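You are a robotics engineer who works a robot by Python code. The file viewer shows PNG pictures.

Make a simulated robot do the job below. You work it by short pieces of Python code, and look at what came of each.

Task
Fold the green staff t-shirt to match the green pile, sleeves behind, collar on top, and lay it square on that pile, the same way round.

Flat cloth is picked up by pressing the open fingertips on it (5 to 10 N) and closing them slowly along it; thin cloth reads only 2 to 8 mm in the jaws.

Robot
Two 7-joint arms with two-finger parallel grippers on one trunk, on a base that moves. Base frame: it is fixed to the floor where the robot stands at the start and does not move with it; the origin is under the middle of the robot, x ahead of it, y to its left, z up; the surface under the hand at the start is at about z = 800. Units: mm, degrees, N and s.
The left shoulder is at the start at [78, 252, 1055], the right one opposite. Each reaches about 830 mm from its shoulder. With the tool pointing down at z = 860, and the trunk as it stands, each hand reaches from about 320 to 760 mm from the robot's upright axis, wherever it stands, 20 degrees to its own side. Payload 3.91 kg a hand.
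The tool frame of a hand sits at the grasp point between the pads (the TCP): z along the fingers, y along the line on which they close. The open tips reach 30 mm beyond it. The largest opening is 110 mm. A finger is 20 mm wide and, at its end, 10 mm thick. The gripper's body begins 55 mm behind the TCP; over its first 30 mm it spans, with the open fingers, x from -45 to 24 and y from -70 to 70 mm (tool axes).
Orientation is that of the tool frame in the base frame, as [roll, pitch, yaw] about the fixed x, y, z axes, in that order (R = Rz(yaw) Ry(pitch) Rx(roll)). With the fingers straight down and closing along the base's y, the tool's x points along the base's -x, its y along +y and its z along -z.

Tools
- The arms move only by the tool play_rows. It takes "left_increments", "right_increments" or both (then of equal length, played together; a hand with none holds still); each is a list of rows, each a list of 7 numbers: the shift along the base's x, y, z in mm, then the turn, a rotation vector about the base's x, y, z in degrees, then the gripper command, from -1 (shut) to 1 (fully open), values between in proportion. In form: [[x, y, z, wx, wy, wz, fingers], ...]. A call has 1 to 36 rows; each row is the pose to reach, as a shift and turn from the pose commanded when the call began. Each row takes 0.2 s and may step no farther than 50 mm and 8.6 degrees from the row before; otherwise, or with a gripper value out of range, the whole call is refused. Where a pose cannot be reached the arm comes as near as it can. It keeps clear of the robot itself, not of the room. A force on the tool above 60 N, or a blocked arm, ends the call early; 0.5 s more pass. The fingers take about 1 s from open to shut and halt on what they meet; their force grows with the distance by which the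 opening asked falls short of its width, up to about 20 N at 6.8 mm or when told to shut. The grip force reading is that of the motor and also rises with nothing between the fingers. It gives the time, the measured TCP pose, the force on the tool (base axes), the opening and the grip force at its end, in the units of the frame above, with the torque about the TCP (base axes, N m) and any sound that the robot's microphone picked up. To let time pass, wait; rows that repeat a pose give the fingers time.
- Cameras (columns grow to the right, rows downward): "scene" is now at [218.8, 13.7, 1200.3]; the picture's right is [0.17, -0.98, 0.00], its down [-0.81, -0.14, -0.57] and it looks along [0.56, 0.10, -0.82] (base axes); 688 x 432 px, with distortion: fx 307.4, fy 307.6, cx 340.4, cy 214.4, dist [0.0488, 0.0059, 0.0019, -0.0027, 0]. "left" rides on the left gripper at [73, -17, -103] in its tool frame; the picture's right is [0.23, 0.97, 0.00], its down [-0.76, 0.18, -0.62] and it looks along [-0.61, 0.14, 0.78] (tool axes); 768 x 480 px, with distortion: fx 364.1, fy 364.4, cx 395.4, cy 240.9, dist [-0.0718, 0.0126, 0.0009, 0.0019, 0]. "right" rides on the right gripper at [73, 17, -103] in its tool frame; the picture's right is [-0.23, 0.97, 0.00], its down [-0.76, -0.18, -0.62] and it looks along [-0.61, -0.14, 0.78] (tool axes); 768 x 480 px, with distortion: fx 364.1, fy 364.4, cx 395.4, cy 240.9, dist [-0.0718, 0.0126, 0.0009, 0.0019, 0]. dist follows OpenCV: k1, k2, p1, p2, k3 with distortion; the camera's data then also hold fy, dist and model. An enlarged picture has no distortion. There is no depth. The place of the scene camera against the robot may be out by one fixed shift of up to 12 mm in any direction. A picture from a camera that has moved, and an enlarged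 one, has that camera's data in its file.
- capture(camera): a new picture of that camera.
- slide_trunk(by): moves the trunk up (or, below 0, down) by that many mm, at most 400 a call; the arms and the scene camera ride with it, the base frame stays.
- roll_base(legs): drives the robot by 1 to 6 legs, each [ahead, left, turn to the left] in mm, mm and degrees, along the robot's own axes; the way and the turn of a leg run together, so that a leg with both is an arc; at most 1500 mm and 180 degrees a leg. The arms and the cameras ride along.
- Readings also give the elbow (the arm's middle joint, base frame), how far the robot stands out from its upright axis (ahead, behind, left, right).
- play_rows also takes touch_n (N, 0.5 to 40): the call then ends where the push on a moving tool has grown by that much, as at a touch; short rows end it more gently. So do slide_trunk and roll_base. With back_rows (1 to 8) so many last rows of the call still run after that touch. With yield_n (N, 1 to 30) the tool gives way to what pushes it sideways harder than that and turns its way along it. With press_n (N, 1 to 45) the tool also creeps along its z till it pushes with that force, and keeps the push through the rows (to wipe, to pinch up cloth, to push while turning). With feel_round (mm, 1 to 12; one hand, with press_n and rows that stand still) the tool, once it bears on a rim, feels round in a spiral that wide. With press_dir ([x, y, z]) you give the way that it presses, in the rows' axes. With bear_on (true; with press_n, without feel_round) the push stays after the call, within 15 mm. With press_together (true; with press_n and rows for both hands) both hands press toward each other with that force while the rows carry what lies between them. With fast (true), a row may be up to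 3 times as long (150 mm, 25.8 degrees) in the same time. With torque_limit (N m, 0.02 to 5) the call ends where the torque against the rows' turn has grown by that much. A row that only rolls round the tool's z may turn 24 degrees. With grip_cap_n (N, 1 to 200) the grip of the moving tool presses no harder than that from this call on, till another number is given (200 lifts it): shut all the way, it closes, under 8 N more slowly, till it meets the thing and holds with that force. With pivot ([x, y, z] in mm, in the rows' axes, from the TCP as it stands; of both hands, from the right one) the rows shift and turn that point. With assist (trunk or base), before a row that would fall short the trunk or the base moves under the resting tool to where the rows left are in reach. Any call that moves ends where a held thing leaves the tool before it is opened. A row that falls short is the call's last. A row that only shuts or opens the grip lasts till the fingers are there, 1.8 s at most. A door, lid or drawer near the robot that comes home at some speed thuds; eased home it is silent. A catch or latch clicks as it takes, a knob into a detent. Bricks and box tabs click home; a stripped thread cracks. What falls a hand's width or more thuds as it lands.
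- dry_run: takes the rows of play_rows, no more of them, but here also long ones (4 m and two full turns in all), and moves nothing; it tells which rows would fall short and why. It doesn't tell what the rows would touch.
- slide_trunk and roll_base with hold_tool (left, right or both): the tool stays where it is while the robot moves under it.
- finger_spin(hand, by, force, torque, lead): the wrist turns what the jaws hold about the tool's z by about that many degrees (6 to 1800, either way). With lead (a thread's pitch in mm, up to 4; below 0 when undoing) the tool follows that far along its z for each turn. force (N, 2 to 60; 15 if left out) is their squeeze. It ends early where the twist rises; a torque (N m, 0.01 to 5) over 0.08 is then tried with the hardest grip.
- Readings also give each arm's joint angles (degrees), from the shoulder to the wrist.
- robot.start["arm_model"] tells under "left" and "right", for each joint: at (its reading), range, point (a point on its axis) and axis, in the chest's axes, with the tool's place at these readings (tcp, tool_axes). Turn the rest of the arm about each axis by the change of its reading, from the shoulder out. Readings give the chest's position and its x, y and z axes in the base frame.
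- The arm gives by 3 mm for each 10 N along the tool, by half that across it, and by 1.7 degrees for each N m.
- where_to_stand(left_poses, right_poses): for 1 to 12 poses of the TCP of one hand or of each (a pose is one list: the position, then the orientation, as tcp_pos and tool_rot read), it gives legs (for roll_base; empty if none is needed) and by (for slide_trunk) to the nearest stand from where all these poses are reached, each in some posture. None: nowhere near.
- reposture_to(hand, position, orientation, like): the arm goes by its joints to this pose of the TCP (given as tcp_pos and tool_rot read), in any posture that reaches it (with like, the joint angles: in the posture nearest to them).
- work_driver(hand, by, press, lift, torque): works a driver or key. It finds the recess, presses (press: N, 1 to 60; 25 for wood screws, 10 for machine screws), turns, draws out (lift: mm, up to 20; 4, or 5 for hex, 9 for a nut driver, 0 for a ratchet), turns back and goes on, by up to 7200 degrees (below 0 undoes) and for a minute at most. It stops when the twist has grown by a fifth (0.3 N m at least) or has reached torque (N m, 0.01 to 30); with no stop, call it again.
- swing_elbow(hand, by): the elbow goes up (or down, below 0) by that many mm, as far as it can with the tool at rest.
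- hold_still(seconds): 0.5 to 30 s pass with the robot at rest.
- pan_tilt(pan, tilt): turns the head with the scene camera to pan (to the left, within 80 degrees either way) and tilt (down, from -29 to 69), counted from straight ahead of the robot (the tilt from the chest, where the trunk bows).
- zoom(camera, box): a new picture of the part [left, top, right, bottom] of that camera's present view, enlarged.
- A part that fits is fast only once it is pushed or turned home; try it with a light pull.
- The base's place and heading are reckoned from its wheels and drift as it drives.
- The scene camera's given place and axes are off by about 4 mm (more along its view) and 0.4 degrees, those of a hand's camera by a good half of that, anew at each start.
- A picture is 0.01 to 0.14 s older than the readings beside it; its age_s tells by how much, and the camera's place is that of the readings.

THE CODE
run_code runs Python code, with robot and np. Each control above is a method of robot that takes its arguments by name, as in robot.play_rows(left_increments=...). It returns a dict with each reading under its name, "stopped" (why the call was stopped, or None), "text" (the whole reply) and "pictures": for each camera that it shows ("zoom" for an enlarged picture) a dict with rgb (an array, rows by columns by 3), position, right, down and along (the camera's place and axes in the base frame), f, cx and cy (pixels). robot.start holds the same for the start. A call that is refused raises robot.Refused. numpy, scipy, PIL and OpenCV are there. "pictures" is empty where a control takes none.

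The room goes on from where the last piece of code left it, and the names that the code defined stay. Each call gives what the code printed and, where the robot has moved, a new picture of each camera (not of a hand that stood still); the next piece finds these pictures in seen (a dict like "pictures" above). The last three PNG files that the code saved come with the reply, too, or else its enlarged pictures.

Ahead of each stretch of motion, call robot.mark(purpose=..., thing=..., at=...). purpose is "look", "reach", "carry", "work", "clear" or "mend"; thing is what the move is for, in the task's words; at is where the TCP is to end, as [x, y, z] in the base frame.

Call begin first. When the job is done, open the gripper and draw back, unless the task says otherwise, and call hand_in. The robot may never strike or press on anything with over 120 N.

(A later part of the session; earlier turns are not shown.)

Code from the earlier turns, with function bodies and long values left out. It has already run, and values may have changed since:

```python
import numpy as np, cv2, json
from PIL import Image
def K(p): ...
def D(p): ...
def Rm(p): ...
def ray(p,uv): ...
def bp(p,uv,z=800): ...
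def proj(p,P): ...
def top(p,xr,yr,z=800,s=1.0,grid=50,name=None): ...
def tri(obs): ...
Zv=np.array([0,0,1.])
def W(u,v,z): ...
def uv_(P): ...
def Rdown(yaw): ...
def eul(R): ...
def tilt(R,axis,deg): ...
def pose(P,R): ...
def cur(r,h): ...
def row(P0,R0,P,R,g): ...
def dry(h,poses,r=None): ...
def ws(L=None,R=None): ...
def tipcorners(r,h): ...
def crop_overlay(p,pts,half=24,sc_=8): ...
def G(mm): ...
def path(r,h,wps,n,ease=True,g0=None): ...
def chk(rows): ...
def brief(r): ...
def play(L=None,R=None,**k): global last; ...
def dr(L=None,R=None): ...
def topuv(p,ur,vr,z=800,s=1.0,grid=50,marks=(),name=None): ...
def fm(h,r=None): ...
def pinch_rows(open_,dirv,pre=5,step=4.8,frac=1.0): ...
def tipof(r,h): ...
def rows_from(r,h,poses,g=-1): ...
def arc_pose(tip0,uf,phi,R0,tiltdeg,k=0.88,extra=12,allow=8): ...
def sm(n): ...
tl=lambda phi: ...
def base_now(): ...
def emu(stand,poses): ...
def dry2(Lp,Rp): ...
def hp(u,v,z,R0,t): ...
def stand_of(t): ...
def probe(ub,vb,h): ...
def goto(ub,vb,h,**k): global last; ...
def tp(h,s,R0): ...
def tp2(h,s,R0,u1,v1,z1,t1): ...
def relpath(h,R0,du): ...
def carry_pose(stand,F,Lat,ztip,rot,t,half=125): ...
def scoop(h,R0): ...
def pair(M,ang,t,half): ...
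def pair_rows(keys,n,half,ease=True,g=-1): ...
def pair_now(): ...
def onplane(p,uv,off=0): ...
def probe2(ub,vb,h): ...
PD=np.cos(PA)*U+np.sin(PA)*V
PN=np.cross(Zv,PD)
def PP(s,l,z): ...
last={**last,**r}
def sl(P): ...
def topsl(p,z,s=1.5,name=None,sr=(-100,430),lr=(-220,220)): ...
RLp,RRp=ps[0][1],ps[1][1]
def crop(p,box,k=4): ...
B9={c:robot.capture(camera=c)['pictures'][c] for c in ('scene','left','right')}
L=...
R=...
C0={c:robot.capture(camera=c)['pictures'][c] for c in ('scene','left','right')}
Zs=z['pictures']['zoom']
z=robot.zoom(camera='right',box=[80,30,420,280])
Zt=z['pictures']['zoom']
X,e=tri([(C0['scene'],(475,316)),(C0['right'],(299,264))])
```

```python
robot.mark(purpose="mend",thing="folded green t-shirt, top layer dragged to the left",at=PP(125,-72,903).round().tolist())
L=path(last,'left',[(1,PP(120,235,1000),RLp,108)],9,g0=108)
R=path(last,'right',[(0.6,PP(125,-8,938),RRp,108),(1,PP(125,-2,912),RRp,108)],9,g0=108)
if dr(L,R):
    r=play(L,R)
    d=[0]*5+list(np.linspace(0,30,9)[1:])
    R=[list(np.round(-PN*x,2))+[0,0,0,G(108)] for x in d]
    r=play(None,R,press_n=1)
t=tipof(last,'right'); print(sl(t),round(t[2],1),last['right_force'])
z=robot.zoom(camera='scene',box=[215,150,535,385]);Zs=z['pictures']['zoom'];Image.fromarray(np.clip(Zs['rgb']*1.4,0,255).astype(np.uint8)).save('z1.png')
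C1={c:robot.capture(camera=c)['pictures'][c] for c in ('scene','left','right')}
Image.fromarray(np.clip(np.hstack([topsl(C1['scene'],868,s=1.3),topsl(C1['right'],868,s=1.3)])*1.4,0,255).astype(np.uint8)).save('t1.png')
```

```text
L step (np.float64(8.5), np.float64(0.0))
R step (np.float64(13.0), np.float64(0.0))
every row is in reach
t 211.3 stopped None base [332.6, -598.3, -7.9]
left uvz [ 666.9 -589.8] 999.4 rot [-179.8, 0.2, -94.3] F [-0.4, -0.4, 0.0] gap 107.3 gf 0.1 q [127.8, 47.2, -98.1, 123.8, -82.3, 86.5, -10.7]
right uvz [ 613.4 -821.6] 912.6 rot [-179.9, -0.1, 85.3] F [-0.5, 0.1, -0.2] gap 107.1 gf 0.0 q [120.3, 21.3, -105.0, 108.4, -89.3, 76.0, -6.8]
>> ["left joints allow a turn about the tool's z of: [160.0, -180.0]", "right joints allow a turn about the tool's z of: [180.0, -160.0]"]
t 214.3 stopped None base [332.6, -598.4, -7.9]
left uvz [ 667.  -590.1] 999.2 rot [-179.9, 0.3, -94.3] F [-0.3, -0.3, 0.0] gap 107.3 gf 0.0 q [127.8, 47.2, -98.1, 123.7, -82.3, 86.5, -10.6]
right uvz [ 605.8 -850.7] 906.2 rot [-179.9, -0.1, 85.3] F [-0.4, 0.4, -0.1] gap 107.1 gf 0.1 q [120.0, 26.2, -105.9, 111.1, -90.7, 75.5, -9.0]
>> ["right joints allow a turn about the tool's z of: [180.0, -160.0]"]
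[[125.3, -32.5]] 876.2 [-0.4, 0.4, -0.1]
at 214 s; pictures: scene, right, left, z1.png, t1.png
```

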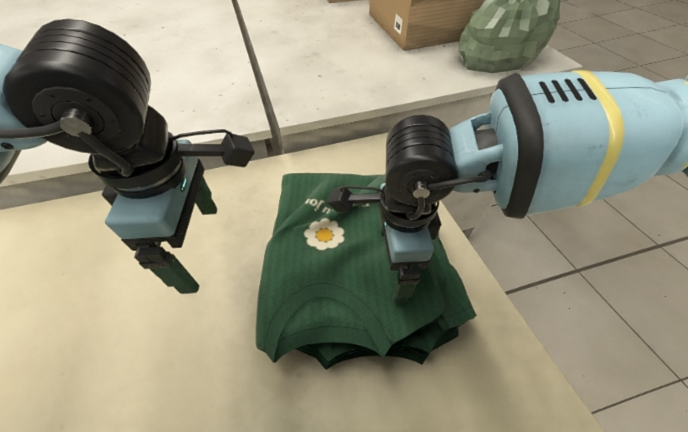

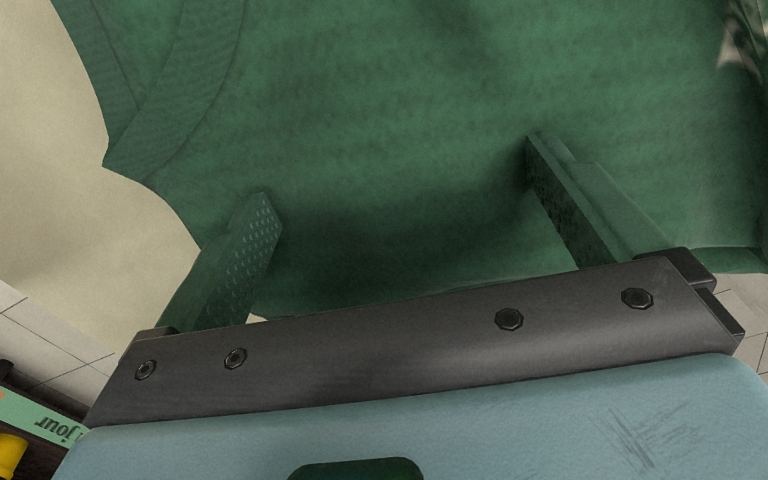

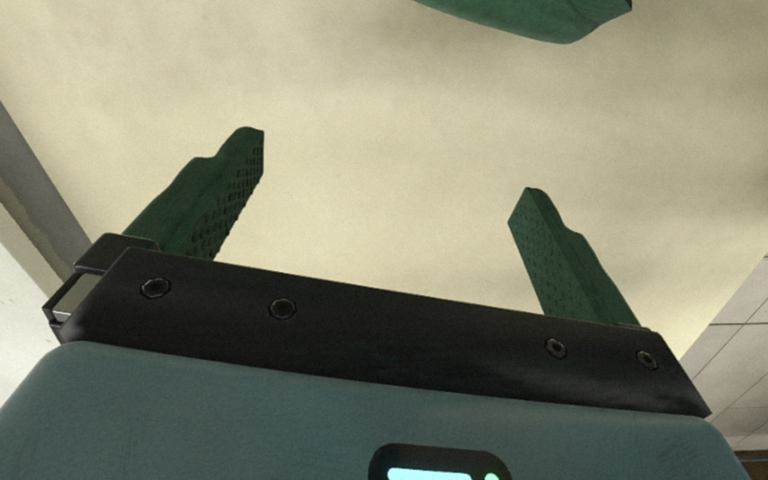

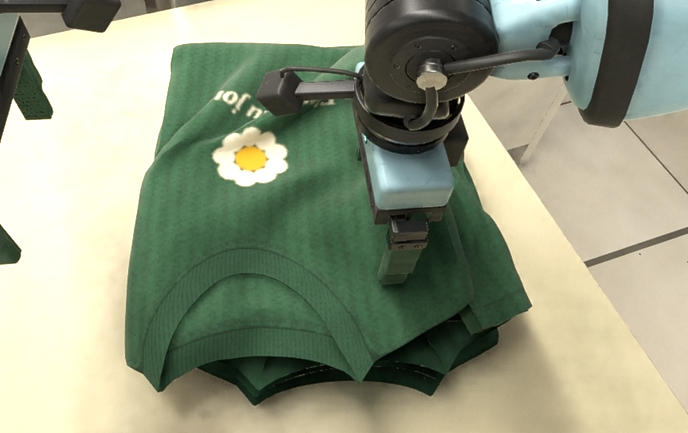

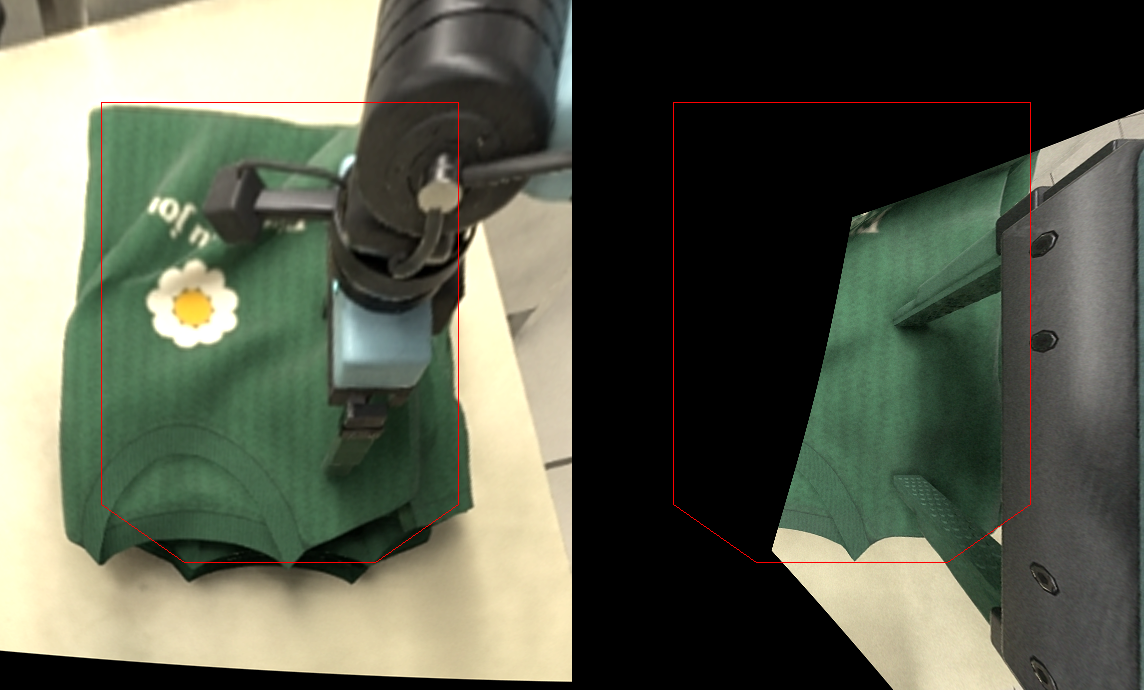

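```python
def rp(s,l,z,t,h='right'):
    p=pair(np.zeros(3),-104.4,t,0)[1 if h=='right' else 0]; return PP(s,l,z)+p[0],p[1]
w=[(0.2,*rp(125,-30,884,-1),108),(0.75,*rp(124,24,881,-5.5),108),(1,*rp(124,26,871.5,-5.5),108)]
R=path(last,'right',w,10,ease=False,g0=108)
if dr(None,R):
    r=play(None,R)
    d=[0]*7+list(np.linspace(0,35,12)[1:])
    R=[list(np.round(-PN*x,2))+[0,0,0,G(108)] for x in d]
    r=play(None,R,press_n=1.3,press_dir=[0,0,-1])
t=tipof(last,'right'); print(sl(t),round(t[2],1),last['right_force'],last['right_torque'])
z=robot.zoom(camera='scene',box=[215,150,535,385]);Zs=z['pictures']['zoom'];Image.fromarray(np.clip(Zs['rgb']*1.4,0,255).astype(np.uint8)).save('z1.png')
C1={c:robot.capture(camera=c)['pictures'][c] for c in ('scene','left','right')}
Image.fromarray(np.clip(np.hstack([topsl(C1['scene'],868,s=1.3),topsl(C1['right'],868,s=1.3)])*1.4,0,255).astype(np.uint8)).save('t1.png')
```

```text
R step (np.float64(13.7), np.float64(0.8))
every row is in reach
t 216.7 stopped None base [332.6, -598.3, -7.9]
left uvz [ 667.  -590.1] 999.1 rot [-179.9, 0.3, -94.3] F [-0.2, -0.3, 0.0] gap 107.3 gf 0.0 q [127.8, 47.1, -98.1, 123.7, -82.3, 86.5, -10.6]
right uvz [ 616.2 -792.7] 901.3 rot [174.5, -0.1, 85.7] F [-0.6, 0.0, -0.1] gap 107.1 gf 0.0 q [119.1, 17.0, -105.5, 109.8, -97.0, 75.0, 0.4]
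>> ["right joints allow a turn about the tool's z of: [170.0, -170.0]"]
t 220.6 stopped None base [332.6, -598.4, -7.9]
left uvz [ 666.9 -590. ] 999.2 rot [-179.8, 0.3, -94.3] F [-0.2, -0.4, 0.0] gap 107.3 gf 0.1 q [127.8, 47.2, -98.1, 123.7, -82.3, 86.5, -10.6]
right uvz [ 607.6 -826.1] 896.7 rot [174.6, -0.3, 85.6] F [-0.3, 1.8, 1.9] gap 106.9 gf 0.1 q [118.9, 22.8, -106.5, 113.2, -98.2, 74.3, -1.7]
>> ["right joints allow a turn about the tool's z of: [190.0, -170.0]"]
[[123.8, -8.1]] 866.8 [-0.3, 1.8, 1.9] [0.04, 0.05, -0.09]
at 223 s; pictures: scene, right, z1.png, t1.png
```

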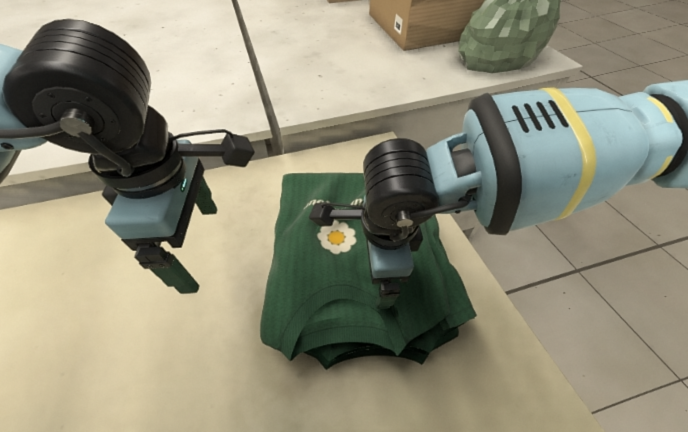

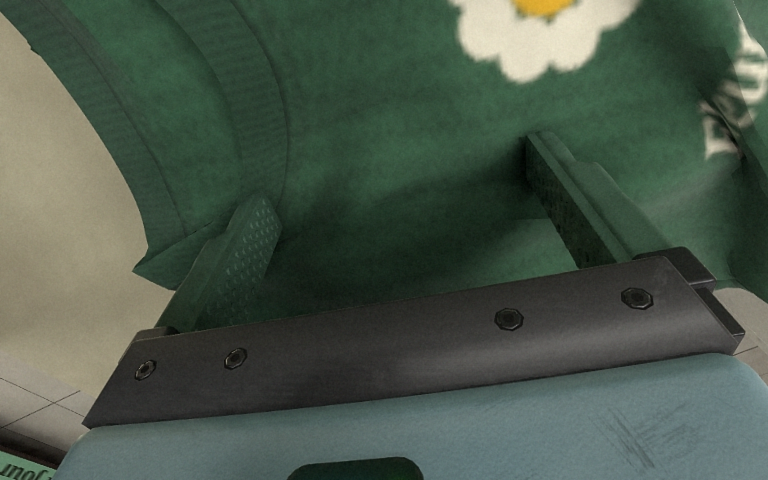

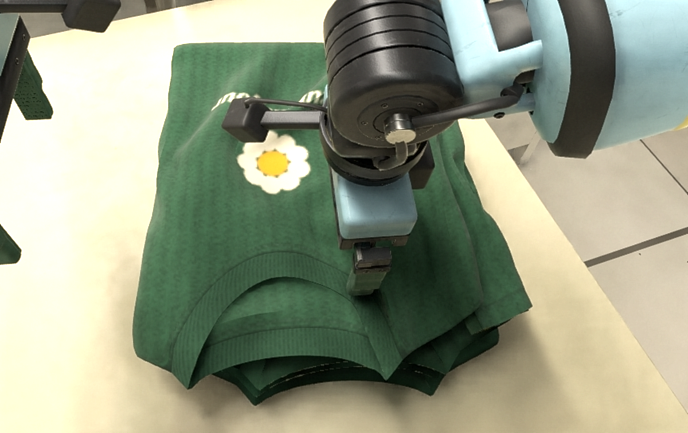

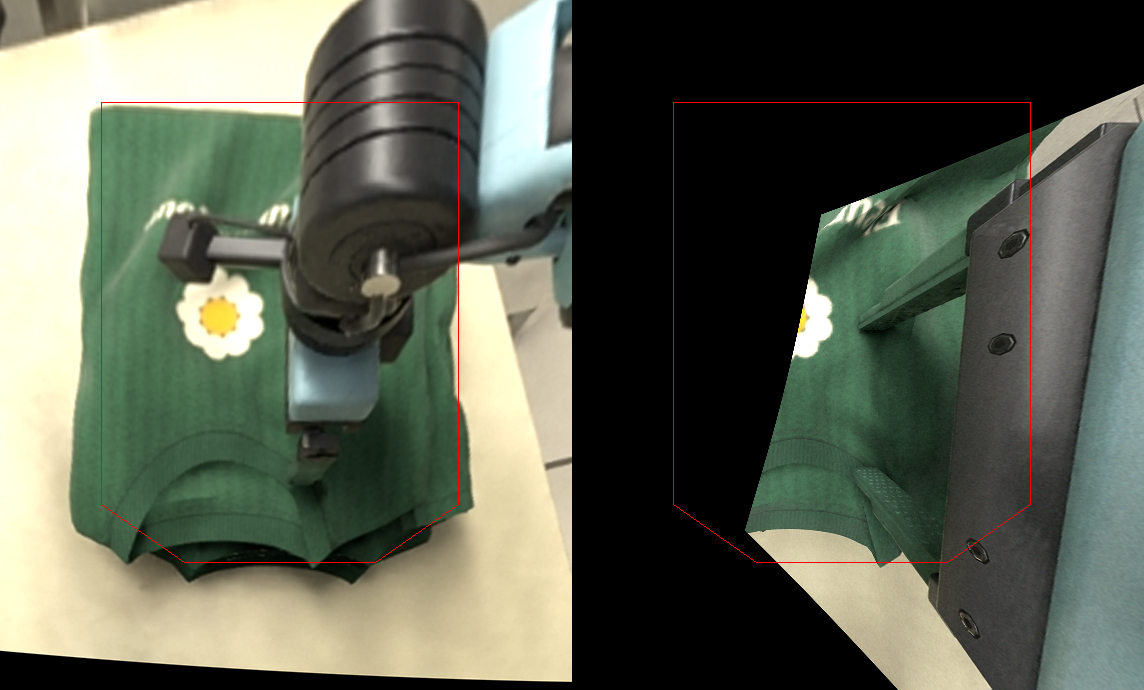

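```python
d=list(np.linspace(0,40,17)[1:])
R=[list(np.round(-PN*x,2))+[0,0,0,G(108)] for x in d]
r=play(None,R,press_n=1.2,press_dir=[0,0,-1])
t=tipof(last,'right'); print(sl(t),round(t[2],1),last['right_force'],last['right_torque'])
z=robot.zoom(camera='scene',box=[215,150,535,385]);Zs=z['pictures']['zoom'];Image.fromarray(np.clip(Zs['rgb']*1.4,0,255).astype(np.uint8)).save('z1.png')
C1={c:robot.capture(camera=c)['pictures'][c] for c in ('scene','left','right')}
Image.fromarray(np.clip(np.hstack([topsl(C1['scene'],868,s=1.3),topsl(C1['right'],868,s=1.3)])*1.4,0,255).astype(np.uint8)).save('t1.png')
```

```text
t 227.9 stopped None base [332.6, -598.3, -7.9]
left uvz [ 667.  -589.9] 999.1 rot [-179.8, 0.3, -94.3] F [-0.2, -0.4, 0.0] gap 107.3 gf 0.0 q [127.8, 47.2, -98.1, 123.7, -82.3, 86.5, -10.6]
right uvz [ 597.3 -864.8] 897.8 rot [174.5, -0.2, 85.6] F [0.1, 1.7, 1.0] gap 106.9 gf 0.1 q [119.4, 29.7, -107.2, 116.9, -99.1, 74.1, -4.9]
>> ["right joints allow a turn about the tool's z of: [180.0, -160.0]"]
[[123.5, -48.2]] 867.9 [0.1, 1.7, 1.0] [0.07, -0.05, -0.04]
at 229 s; pictures: scene, right, z1.png, t1.png
```

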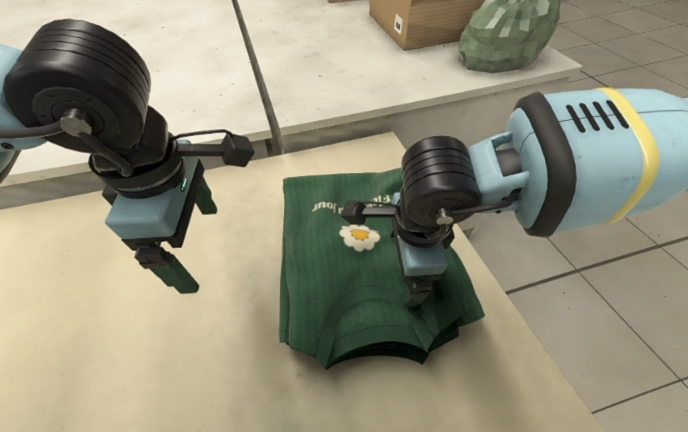

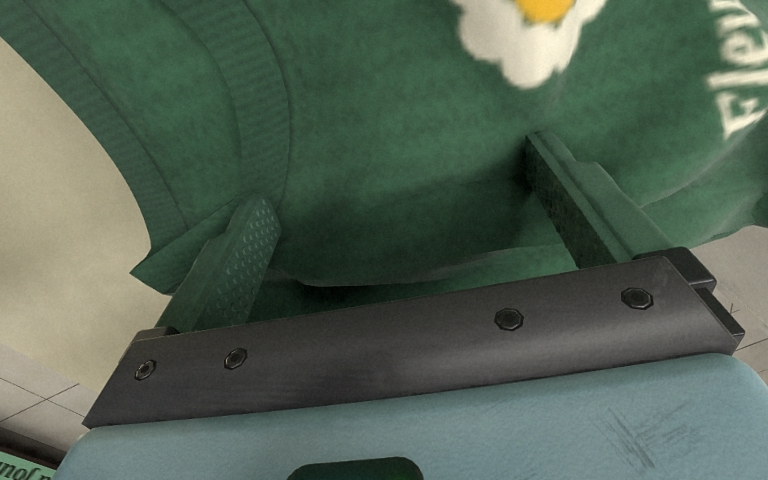

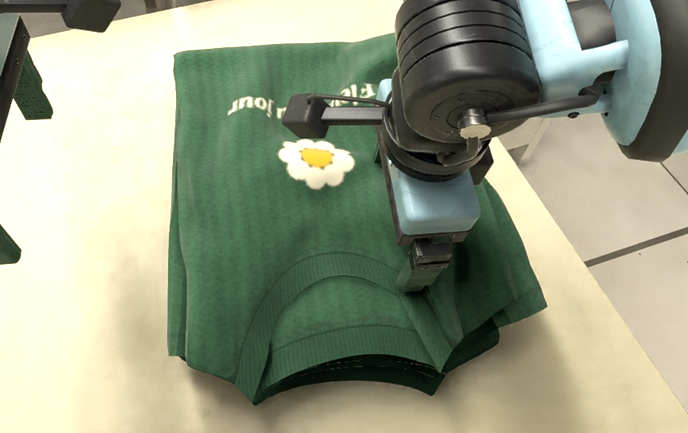

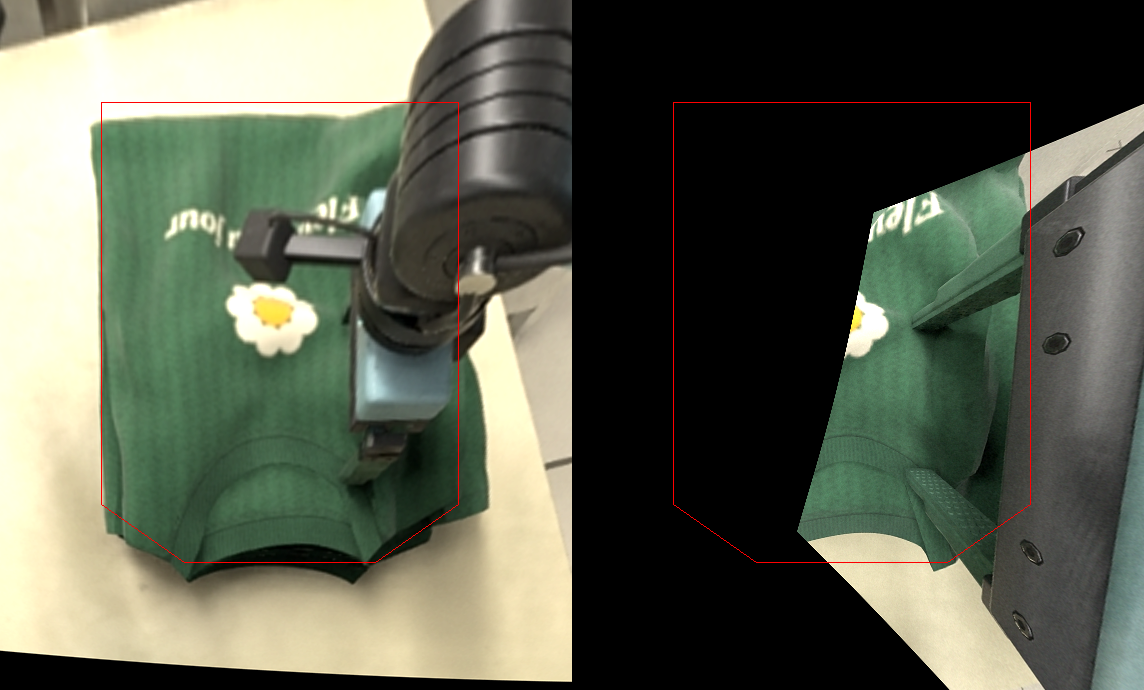

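```python
robot.mark(purpose="clear",thing="folded green t-shirt on the pile",at=PP(115,-180,990).round().tolist())
w=[(0.3,*rp(123,-50,905,-4),108),(0.6,*rp(120,-95,940,-2),100),(1,*rp(115,-178,958,0),90)]
R=path(last,'right',w,12,ease=False,g0=108)
if dr(None,R): r=play(None,R)
z=robot.zoom(camera='scene',box=[215,150,535,385]);Zs=z['pictures']['zoom'];Image.fromarray(np.clip(Zs['rgb']*1.4,0,255).astype(np.uint8)).save('z1.png')
C2={c:robot.capture(camera=c)['pictures'][c] for c in ('scene','left','right')}
Image.fromarray(np.clip(np.hstack([topsl(C2['scene'],868,s=1.3),topsl(C2['right'],865,s=1.3)])*1.4,0,255).astype(np.uint8)).save('t1.png')
```

```text
R step (np.float64(19.5), np.float64(0.6))
every row is in reach
t 232.2 stopped None base [332.5, -598.4, -7.9]
left uvz [ 667.  -589.9] 999.1 rot [-179.9, 0.2, -94.3] F [-0.2, 0.0, -0.1] gap 107.3 gf 0.0 q [127.8, 47.2, -98.1, 123.7, -82.3, 86.5, -10.6]
right uvz [ 559.5 -989.8] 987.7 rot [179.9, 0.3, 85.7] F [-0.4, 0.0, -0.3] gap 90.3 gf 0.1 q [128.7, 52.1, -101.9, 120.6, -83.7, 85.1, -26.3]
>> ["right joints allow a turn about the tool's z of: [200.0, -140.0]"]
at 232 s; pictures: scene, right, z1.png, t1.png
```

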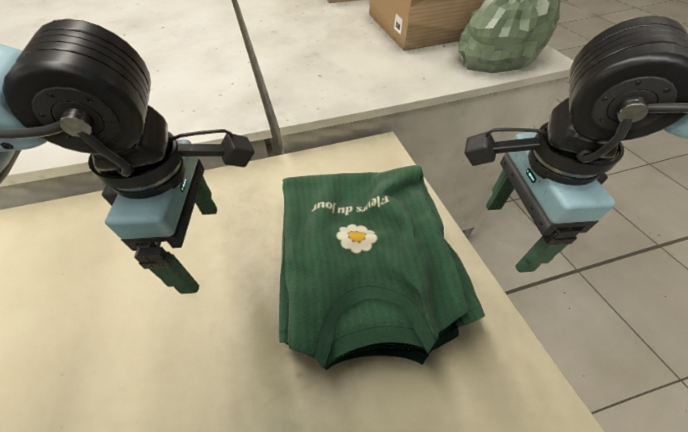

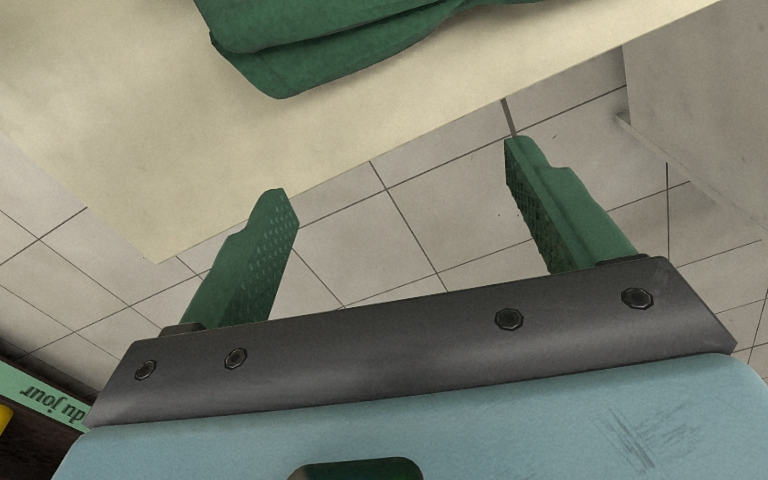

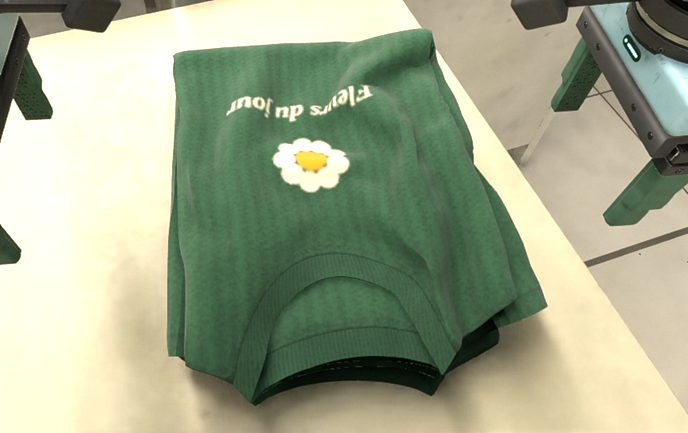

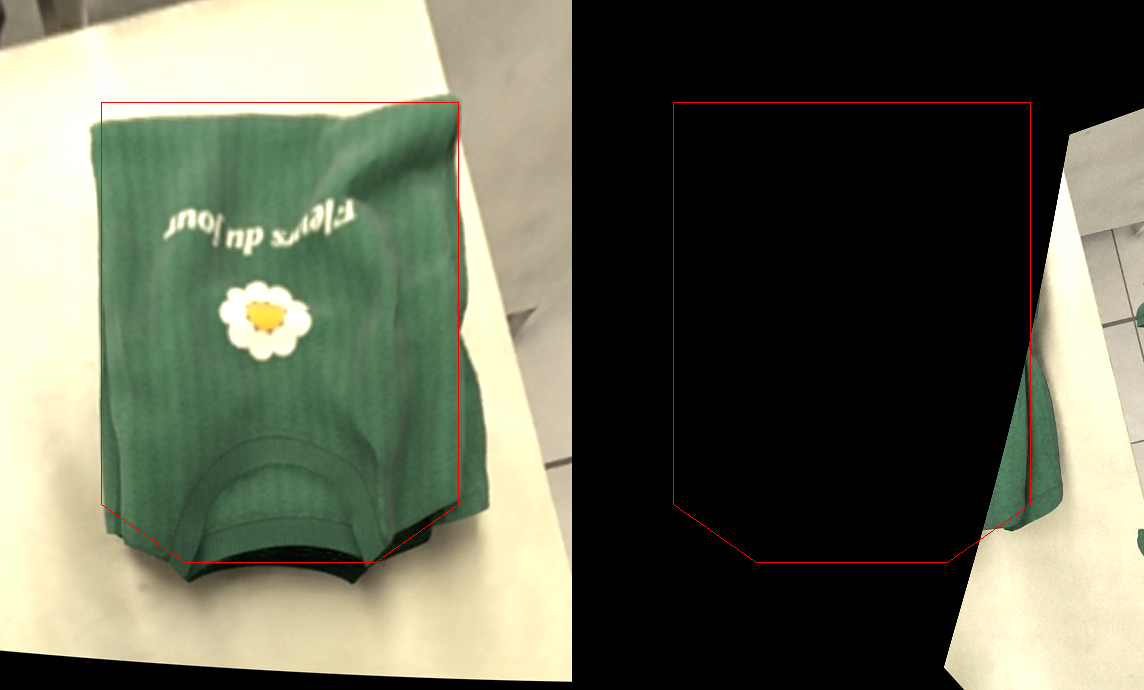

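```python
robot.mark(purpose="mend",thing="folded green t-shirt, bulge at the fold",at=PP(320,124,900).round().tolist())
L=path(last,'left',[(1,*rp(315,124,925,10,'left'),44)],12,g0=108)
R=path(last,'right',[(1,*rp(315,-108,925,10),44)],12,g0=90)
if dr(L,R): r=play(L,R)
C3={c:robot.capture(camera=c)['pictures'][c] for c in ('scene','left','right')}
Image.fromarray(np.clip(np.hstack([topsl(C3['left'],866,s=2.2,sr=(180,420),lr=(20,260)),topsl(C3['right'],870,s=2.2,sr=(180,420),lr=(-260,-20))])*1.4,0,255).astype(np.uint8)).save('t1.png')
```

```text
L step (np.float64(24.2), np.float64(1.0))
R step (np.float64(22.7), np.float64(1.0))
every row is in reach
t 235.3 stopped None base [332.6, -598.3, -7.9]
left uvz [ 834.2 -747.8] 954.5 rot [169.8, 0.2, -94.2] F [-0.4, -0.2, 0.0] gap 43.5 gf 0.0 q [117.0, 6.9, -97.9, 46.9, -76.5, 93.3, -46.7]
right uvz [ 776.5 -972.3] 954.1 rot [-170.0, -0.4, 85.6] F [-0.3, 0.0, -0.4] gap 43.2 gf 0.0 q [117.7, 11.4, -100.1, 46.0, -76.1, 93.4, -59.6]
>> ["left joints allow a turn about the tool's z of: [120.0, -220.0]", "right joints allow a turn about the tool's z of: [240.0, -110.0]"]
at 235 s; pictures: scene, right, left, t1.png
```

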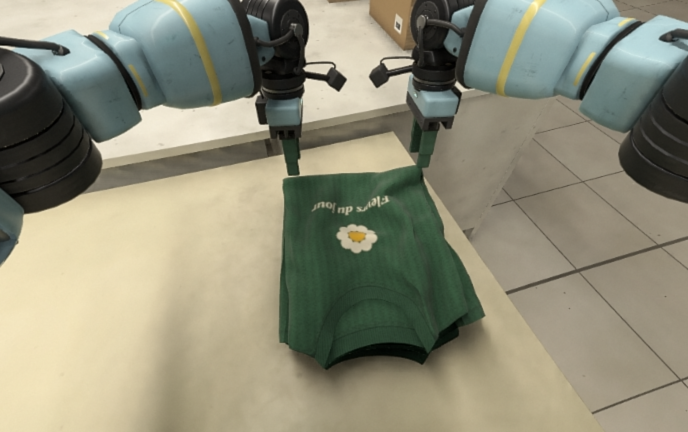

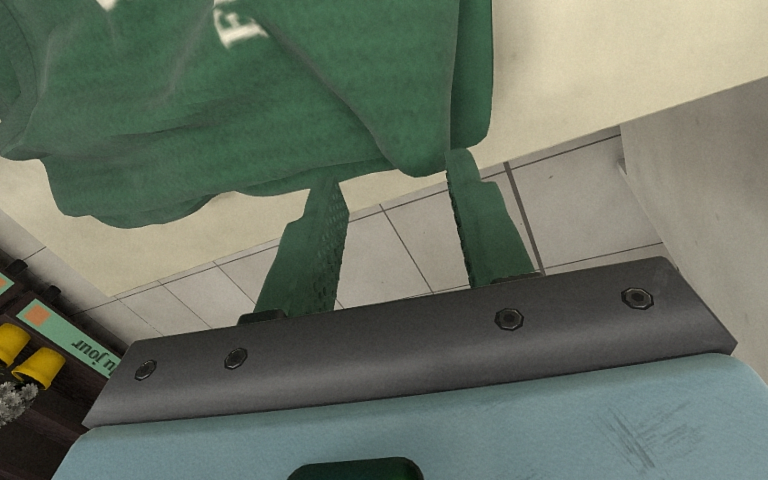

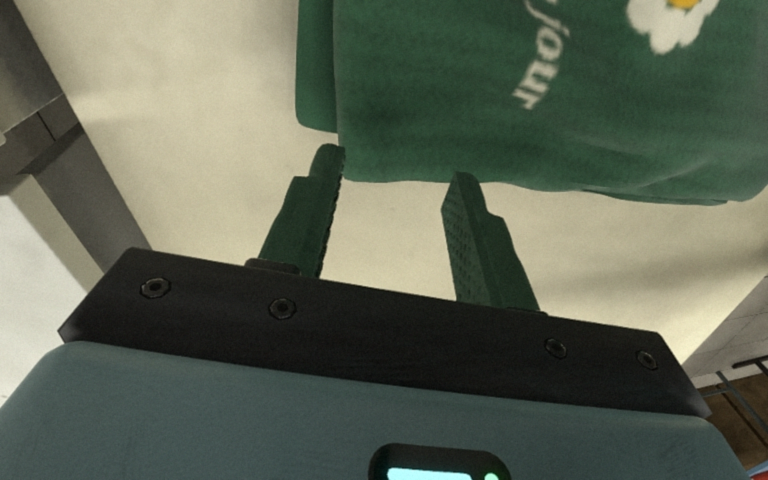

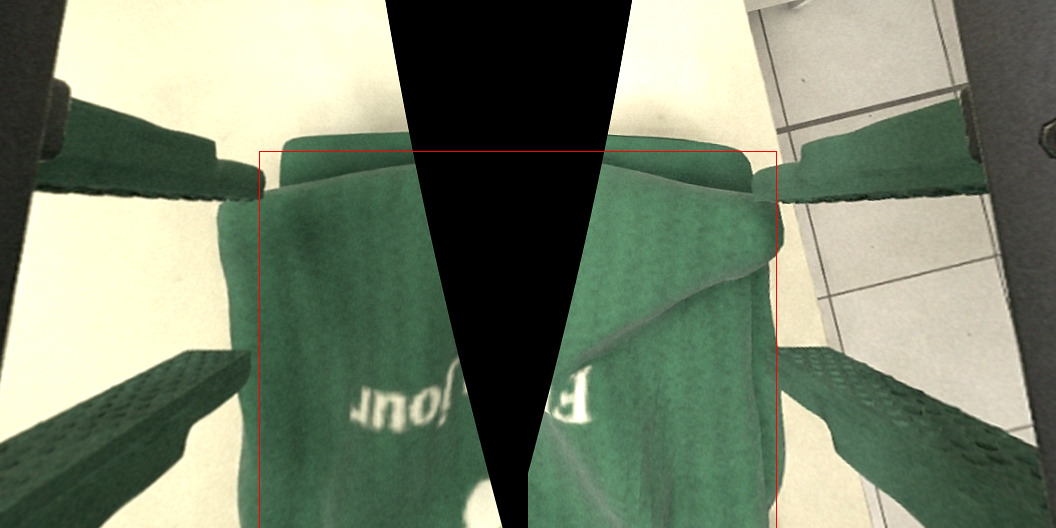

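```python
L=path(last,'left',[(1,*rp(323.5,127,870,13,'left'),44)],7,g0=44)
R=path(last,'right',[(1,*rp(322,-104,868.5,13),44)],7,g0=44)
if dr(L,R):
    r=play(L,R)
    still=[[0,0,0,0,0,0,G(44)]]*6
    r=play(still,still,press_n=5,press_dir=[0,0,-1])
    for h in ('left','right'): t=tipof(last,h); print(h,sl(t),round(t[2],1))
```

```text
L step (np.float64(10.0), np.float64(0.5))
R step (np.float64(10.2), np.float64(0.5))
every row is in reach
t 237.2 stopped None base [332.6, -598.3, -7.9]
left uvz [ 843.  -746.7] 899.8 rot [167.3, -0.1, -94.5] F [-0.4, -0.2, 0.1] gap 43.5 gf 0.0 q [111.2, 1.8, -98.8, 34.2, -77.3, 92.1, -54.6]
right uvz [ 785.  -970.1] 898.5 rot [-167.1, 0.2, 85.5] F [-0.1, -0.2, -0.2] gap 43.2 gf 0.1 q [111.4, 3.3, -101.2, 29.5, -77.1, 93.2, -67.7]
>> ["left joints allow a turn about the tool's z of: [110.0, -230.0]", "right joints allow a turn about the tool's z of: [240.0, -100.0]"]
t 238.8 stopped None base [332.6, -598.4, -7.9]
left uvz [ 843.3 -746.6] 890.1 rot [167.3, -0.1, -94.5] F [-0.4, -0.1, 1.9] gap 43.5 gf 0.7 q [110.2, 1.3, -99.0, 33.1, -77.7, 91.3, -55.2]
right uvz [ 784.4 -969.9] 886.8 rot [-167.1, 0.2, 85.6] F [0.2, -0.5, 1.5] gap 43.2 gf 0.1 q [110.3, 2.9, -101.4, 28.7, -77.5, 92.2, -68.2]
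>> ["left joints allow a turn about the tool's z of: [110.0, -230.0]", "right joints allow a turn about the tool's z of: [240.0, -100.0]"]
left [[322.9, 127.3]] 860.8
right [[321.3, -103.7]] 857.6
at 239 s; pictures: scene, right, left
```

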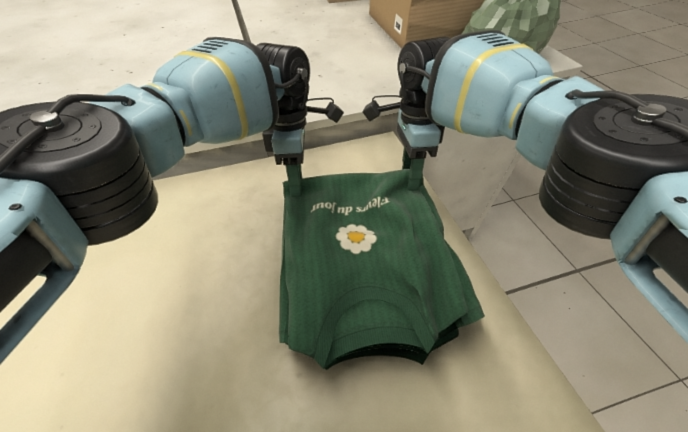

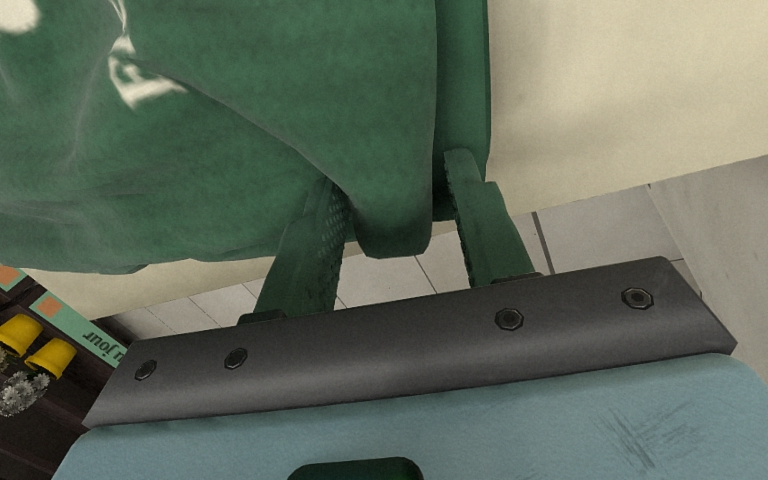

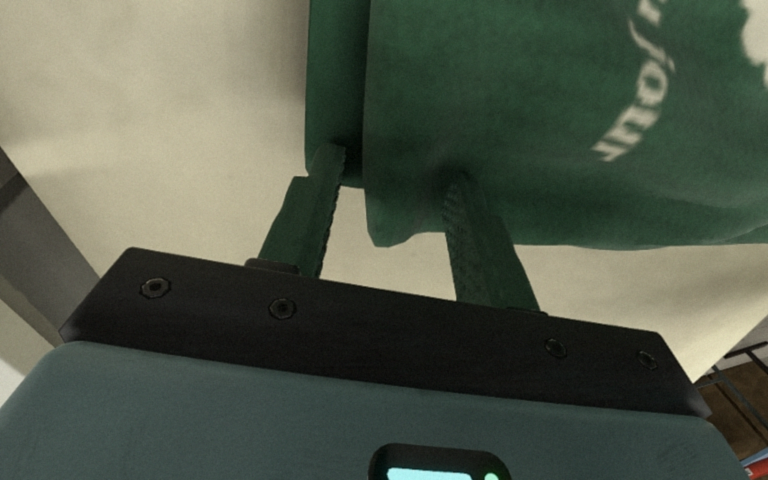

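```python
gaps=[43.5,39,34.5,30,25.5,21,16.5,12,6,0,0,0]
def scoop2(h):
    t=tipof(last,h); th0=np.radians(13); cc=lambda th: -np.cos(th)*PD+np.sin(th)*Zv
    E=t+21.7*cc(th0); poses=[]
    for i,g in enumerate(gaps):
        ge=max(gaps[min(i+1,len(gaps)-1)],10); thd=np.interp(ge,[10,43.5],[18,13]); c=E-ge/2*cc(np.radians(thd))
        p=pair(np.zeros(3),-104.4,thd,0)[1 if h=='right' else 0]; poses.append((c+p[0],p[1]))
    return rows_from(last,h,poses,[G(g) for g in gaps])
L=scoop2('left');R=scoop2('right')
if dr(L,R): r=play(L,R,press_n=4,press_dir=[0,0,-1])
for h in ('left','right'): t=tipof(last,h); print(h,sl(t),round(t[2],1))
```

```text
L step (np.float64(1.9), np.float64(1.0))
R step (np.float64(1.9), np.float64(0.8))
every row is in reach
t 241.8 stopped None base [332.6, -598.4, -7.9]
left uvz [ 830.4 -742.6] 893.5 rot [161.6, 0.1, -94.5] F [0.7, 0.8, 5.7] gap 8.7 gf 17.5 q [109.5, -1.0, -98.3, 27.9, -75.7, 97.0, -57.7]
right uvz [ 771.1 -966.5] 889.9 rot [-162.1, 0.2, 85.8] F [1.5, -0.9, 5.5] gap 9.4 gf 20.0 q [109.7, 1.1, -101.0, 24.7, -76.2, 97.4, -70.3]
>> ["left joints allow a turn about the tool's z of: [110.0, -230.0]", "right joints allow a turn about the tool's z of: [240.0, -100.0]"]
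left [[306.5, 128.1]] 865.0
right [[305.0, -103.7]] 861.4
at 242 s; pictures: scene, right, left
```

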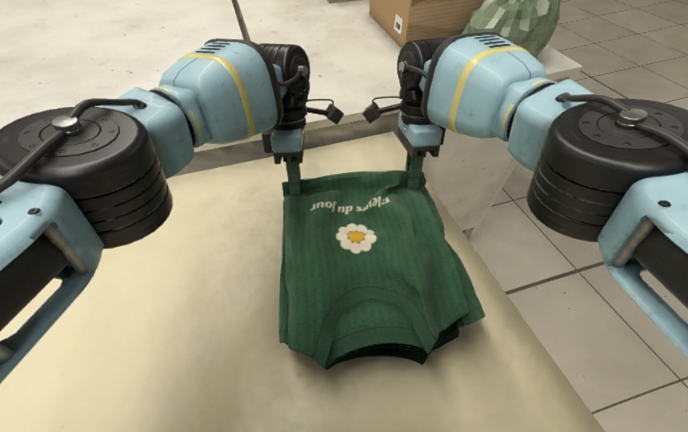

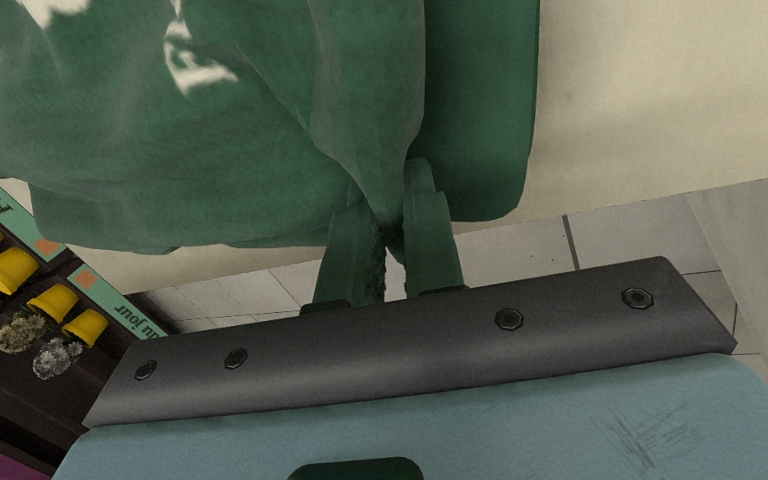

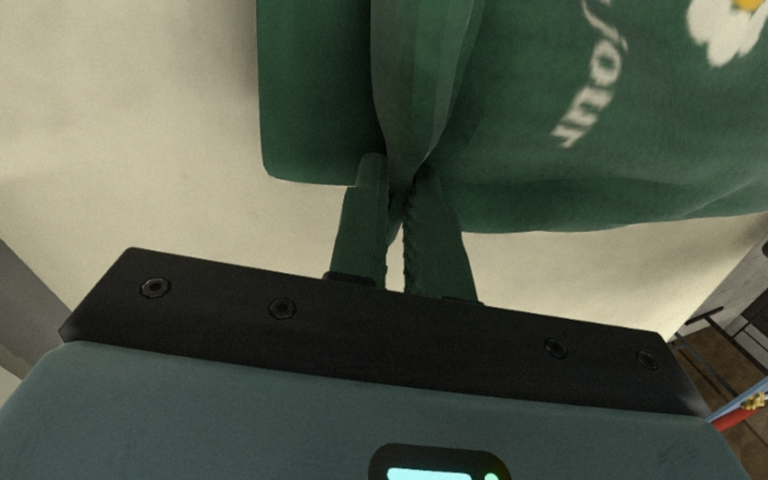

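```python
robot.mark(purpose="mend",thing="folded green t-shirt, bulge at the fold",at=PP(235,125,1030).round().tolist())
L=path(last,'left',[(0.3,*rp(293,127,905,12,'left'),0),(0.6,*rp(267,126,947,5,'left'),0),(1,*rp(230,125,1000,-3,'left'),0)],12,g0=0)
R=path(last,'right',[(0.3,*rp(290,-107,902,12),0),(0.6,*rp(263,-110,944,5),0),(1,*rp(226,-111,996,-3),0)],12,g0=0)
if dr(L,R): r=play(L,R)
z=robot.zoom(camera='scene',box=[215,110,535,385]);Zs=z['pictures']['zoom'];Image.fromarray(np.clip(Zs['rgb']*1.5,0,255).astype(np.uint8)).save('z1.png')
```

```text
L step (np.float64(18.4), np.float64(2.4))
R step (np.float64(18.6), np.float64(2.4))
every row is in reach
t 244.7 stopped None base [332.5, -598.3, -7.9]
left uvz [ 744.5 -724.1] 1028.7 rot [-177.0, -0.3, -94.4] F [-0.6, -0.2, -0.4] gap 7.7 gf 16.2 q [126.6, 23.5, -94.6, 92.1, -82.3, 88.4, -18.3]
right uvz [ 681.9 -951.3] 1023.7 rot [177.2, -0.1, 85.7] F [-0.4, 0.1, -0.6] gap 7.8 gf 16.9 q [127.1, 32.9, -96.5, 94.6, -82.3, 87.7, -32.5]
>> ["left joints allow a turn about the tool's z of: [150.0, -190.0]", "right joints allow a turn about the tool's z of: [220.0, -140.0]"]
at 245 s; pictures: scene, right, left, z1.png
```

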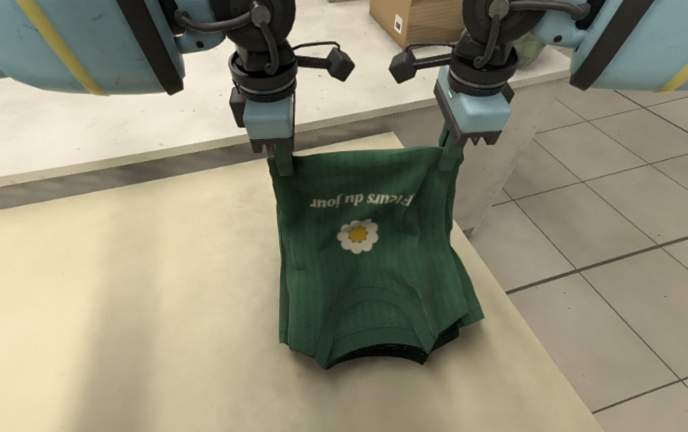

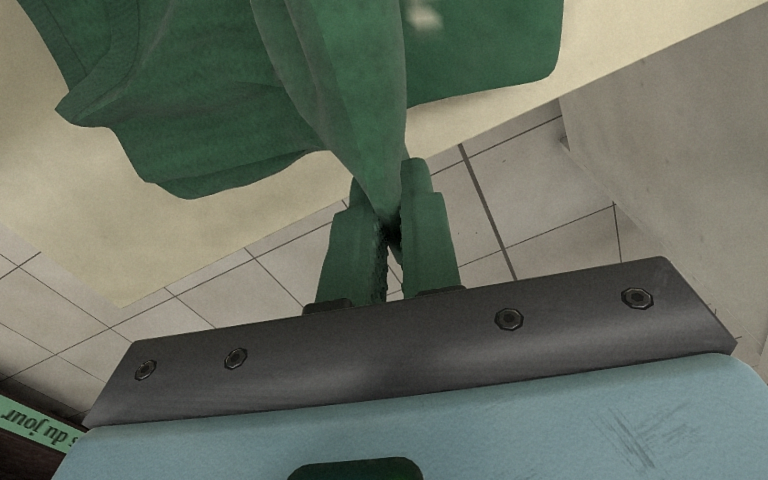

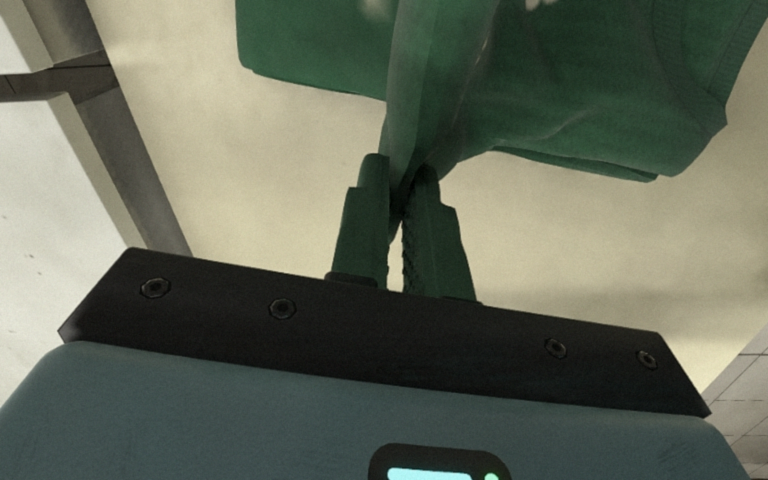

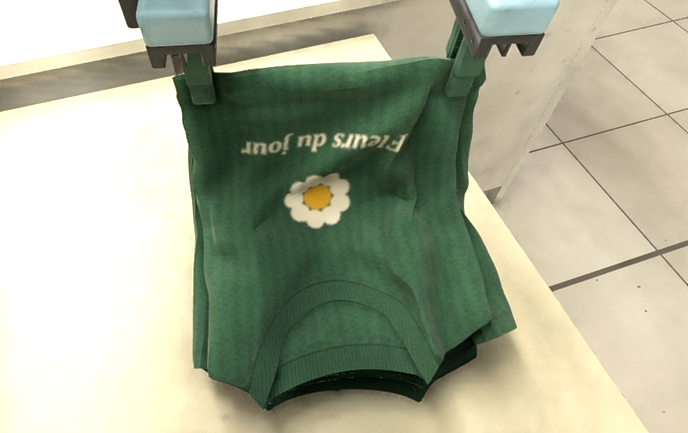

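```python
L=path(last,'left',[(0.4,*rp(272,124,950,3,'left'),0),(0.72,*rp(303,124,906,9,'left'),0),(1,*rp(321,124,877,14,'left'),0)],13,g0=0)
R=path(last,'right',[(0.4,*rp(267,-115,946,3),0),(0.72,*rp(297,-116,903,9),0),(1,*rp(315,-116,874,14),0)],13,g0=0)
if dr(L,R): r=play(L,R)
z=robot.zoom(camera='scene',box=[215,150,535,385]);Zs=z['pictures']['zoom'];Image.fromarray(np.clip(Zs['rgb']*1.5,0,255).astype(np.uint8)).save('z1.png')
C4={c:robot.capture(camera=c)['pictures'][c] for c in ('scene',)}
Image.fromarray(np.clip(topsl(C4['scene'],868,s=1.3)*1.4,0,255).astype(np.uint8)).save('t1.png')
```

```text
L step (np.float64(17.6), np.float64(1.8))
R step (np.float64(17.1), np.float64(1.8))
every row is in reach
t 248.2 stopped None base [332.5, -598.4, -7.9]
left uvz [ 840.9 -750.1] 905.7 rot [166.1, 0.0, -94.5] F [-0.6, -0.7, 0.5] gap 7.8 gf 16.6 q [110.6, -0.1, -96.8, 30.8, -78.5, 94.3, -55.8]
right uvz [ 776.8 -980.7] 902.7 rot [-166.1, -0.2, 85.5] F [-0.9, 0.5, 0.0] gap 8.0 gf 17.3 q [111.4, 6.3, -99.7, 33.1, -77.8, 94.2, -67.1]
>> ["left joints allow a turn about the tool's z of: [110.0, -230.0]", "right joints allow a turn about the tool's z of: [240.0, -100.0]"]
at 249 s; pictures: scene, right, left, z1.png, t1.png
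```

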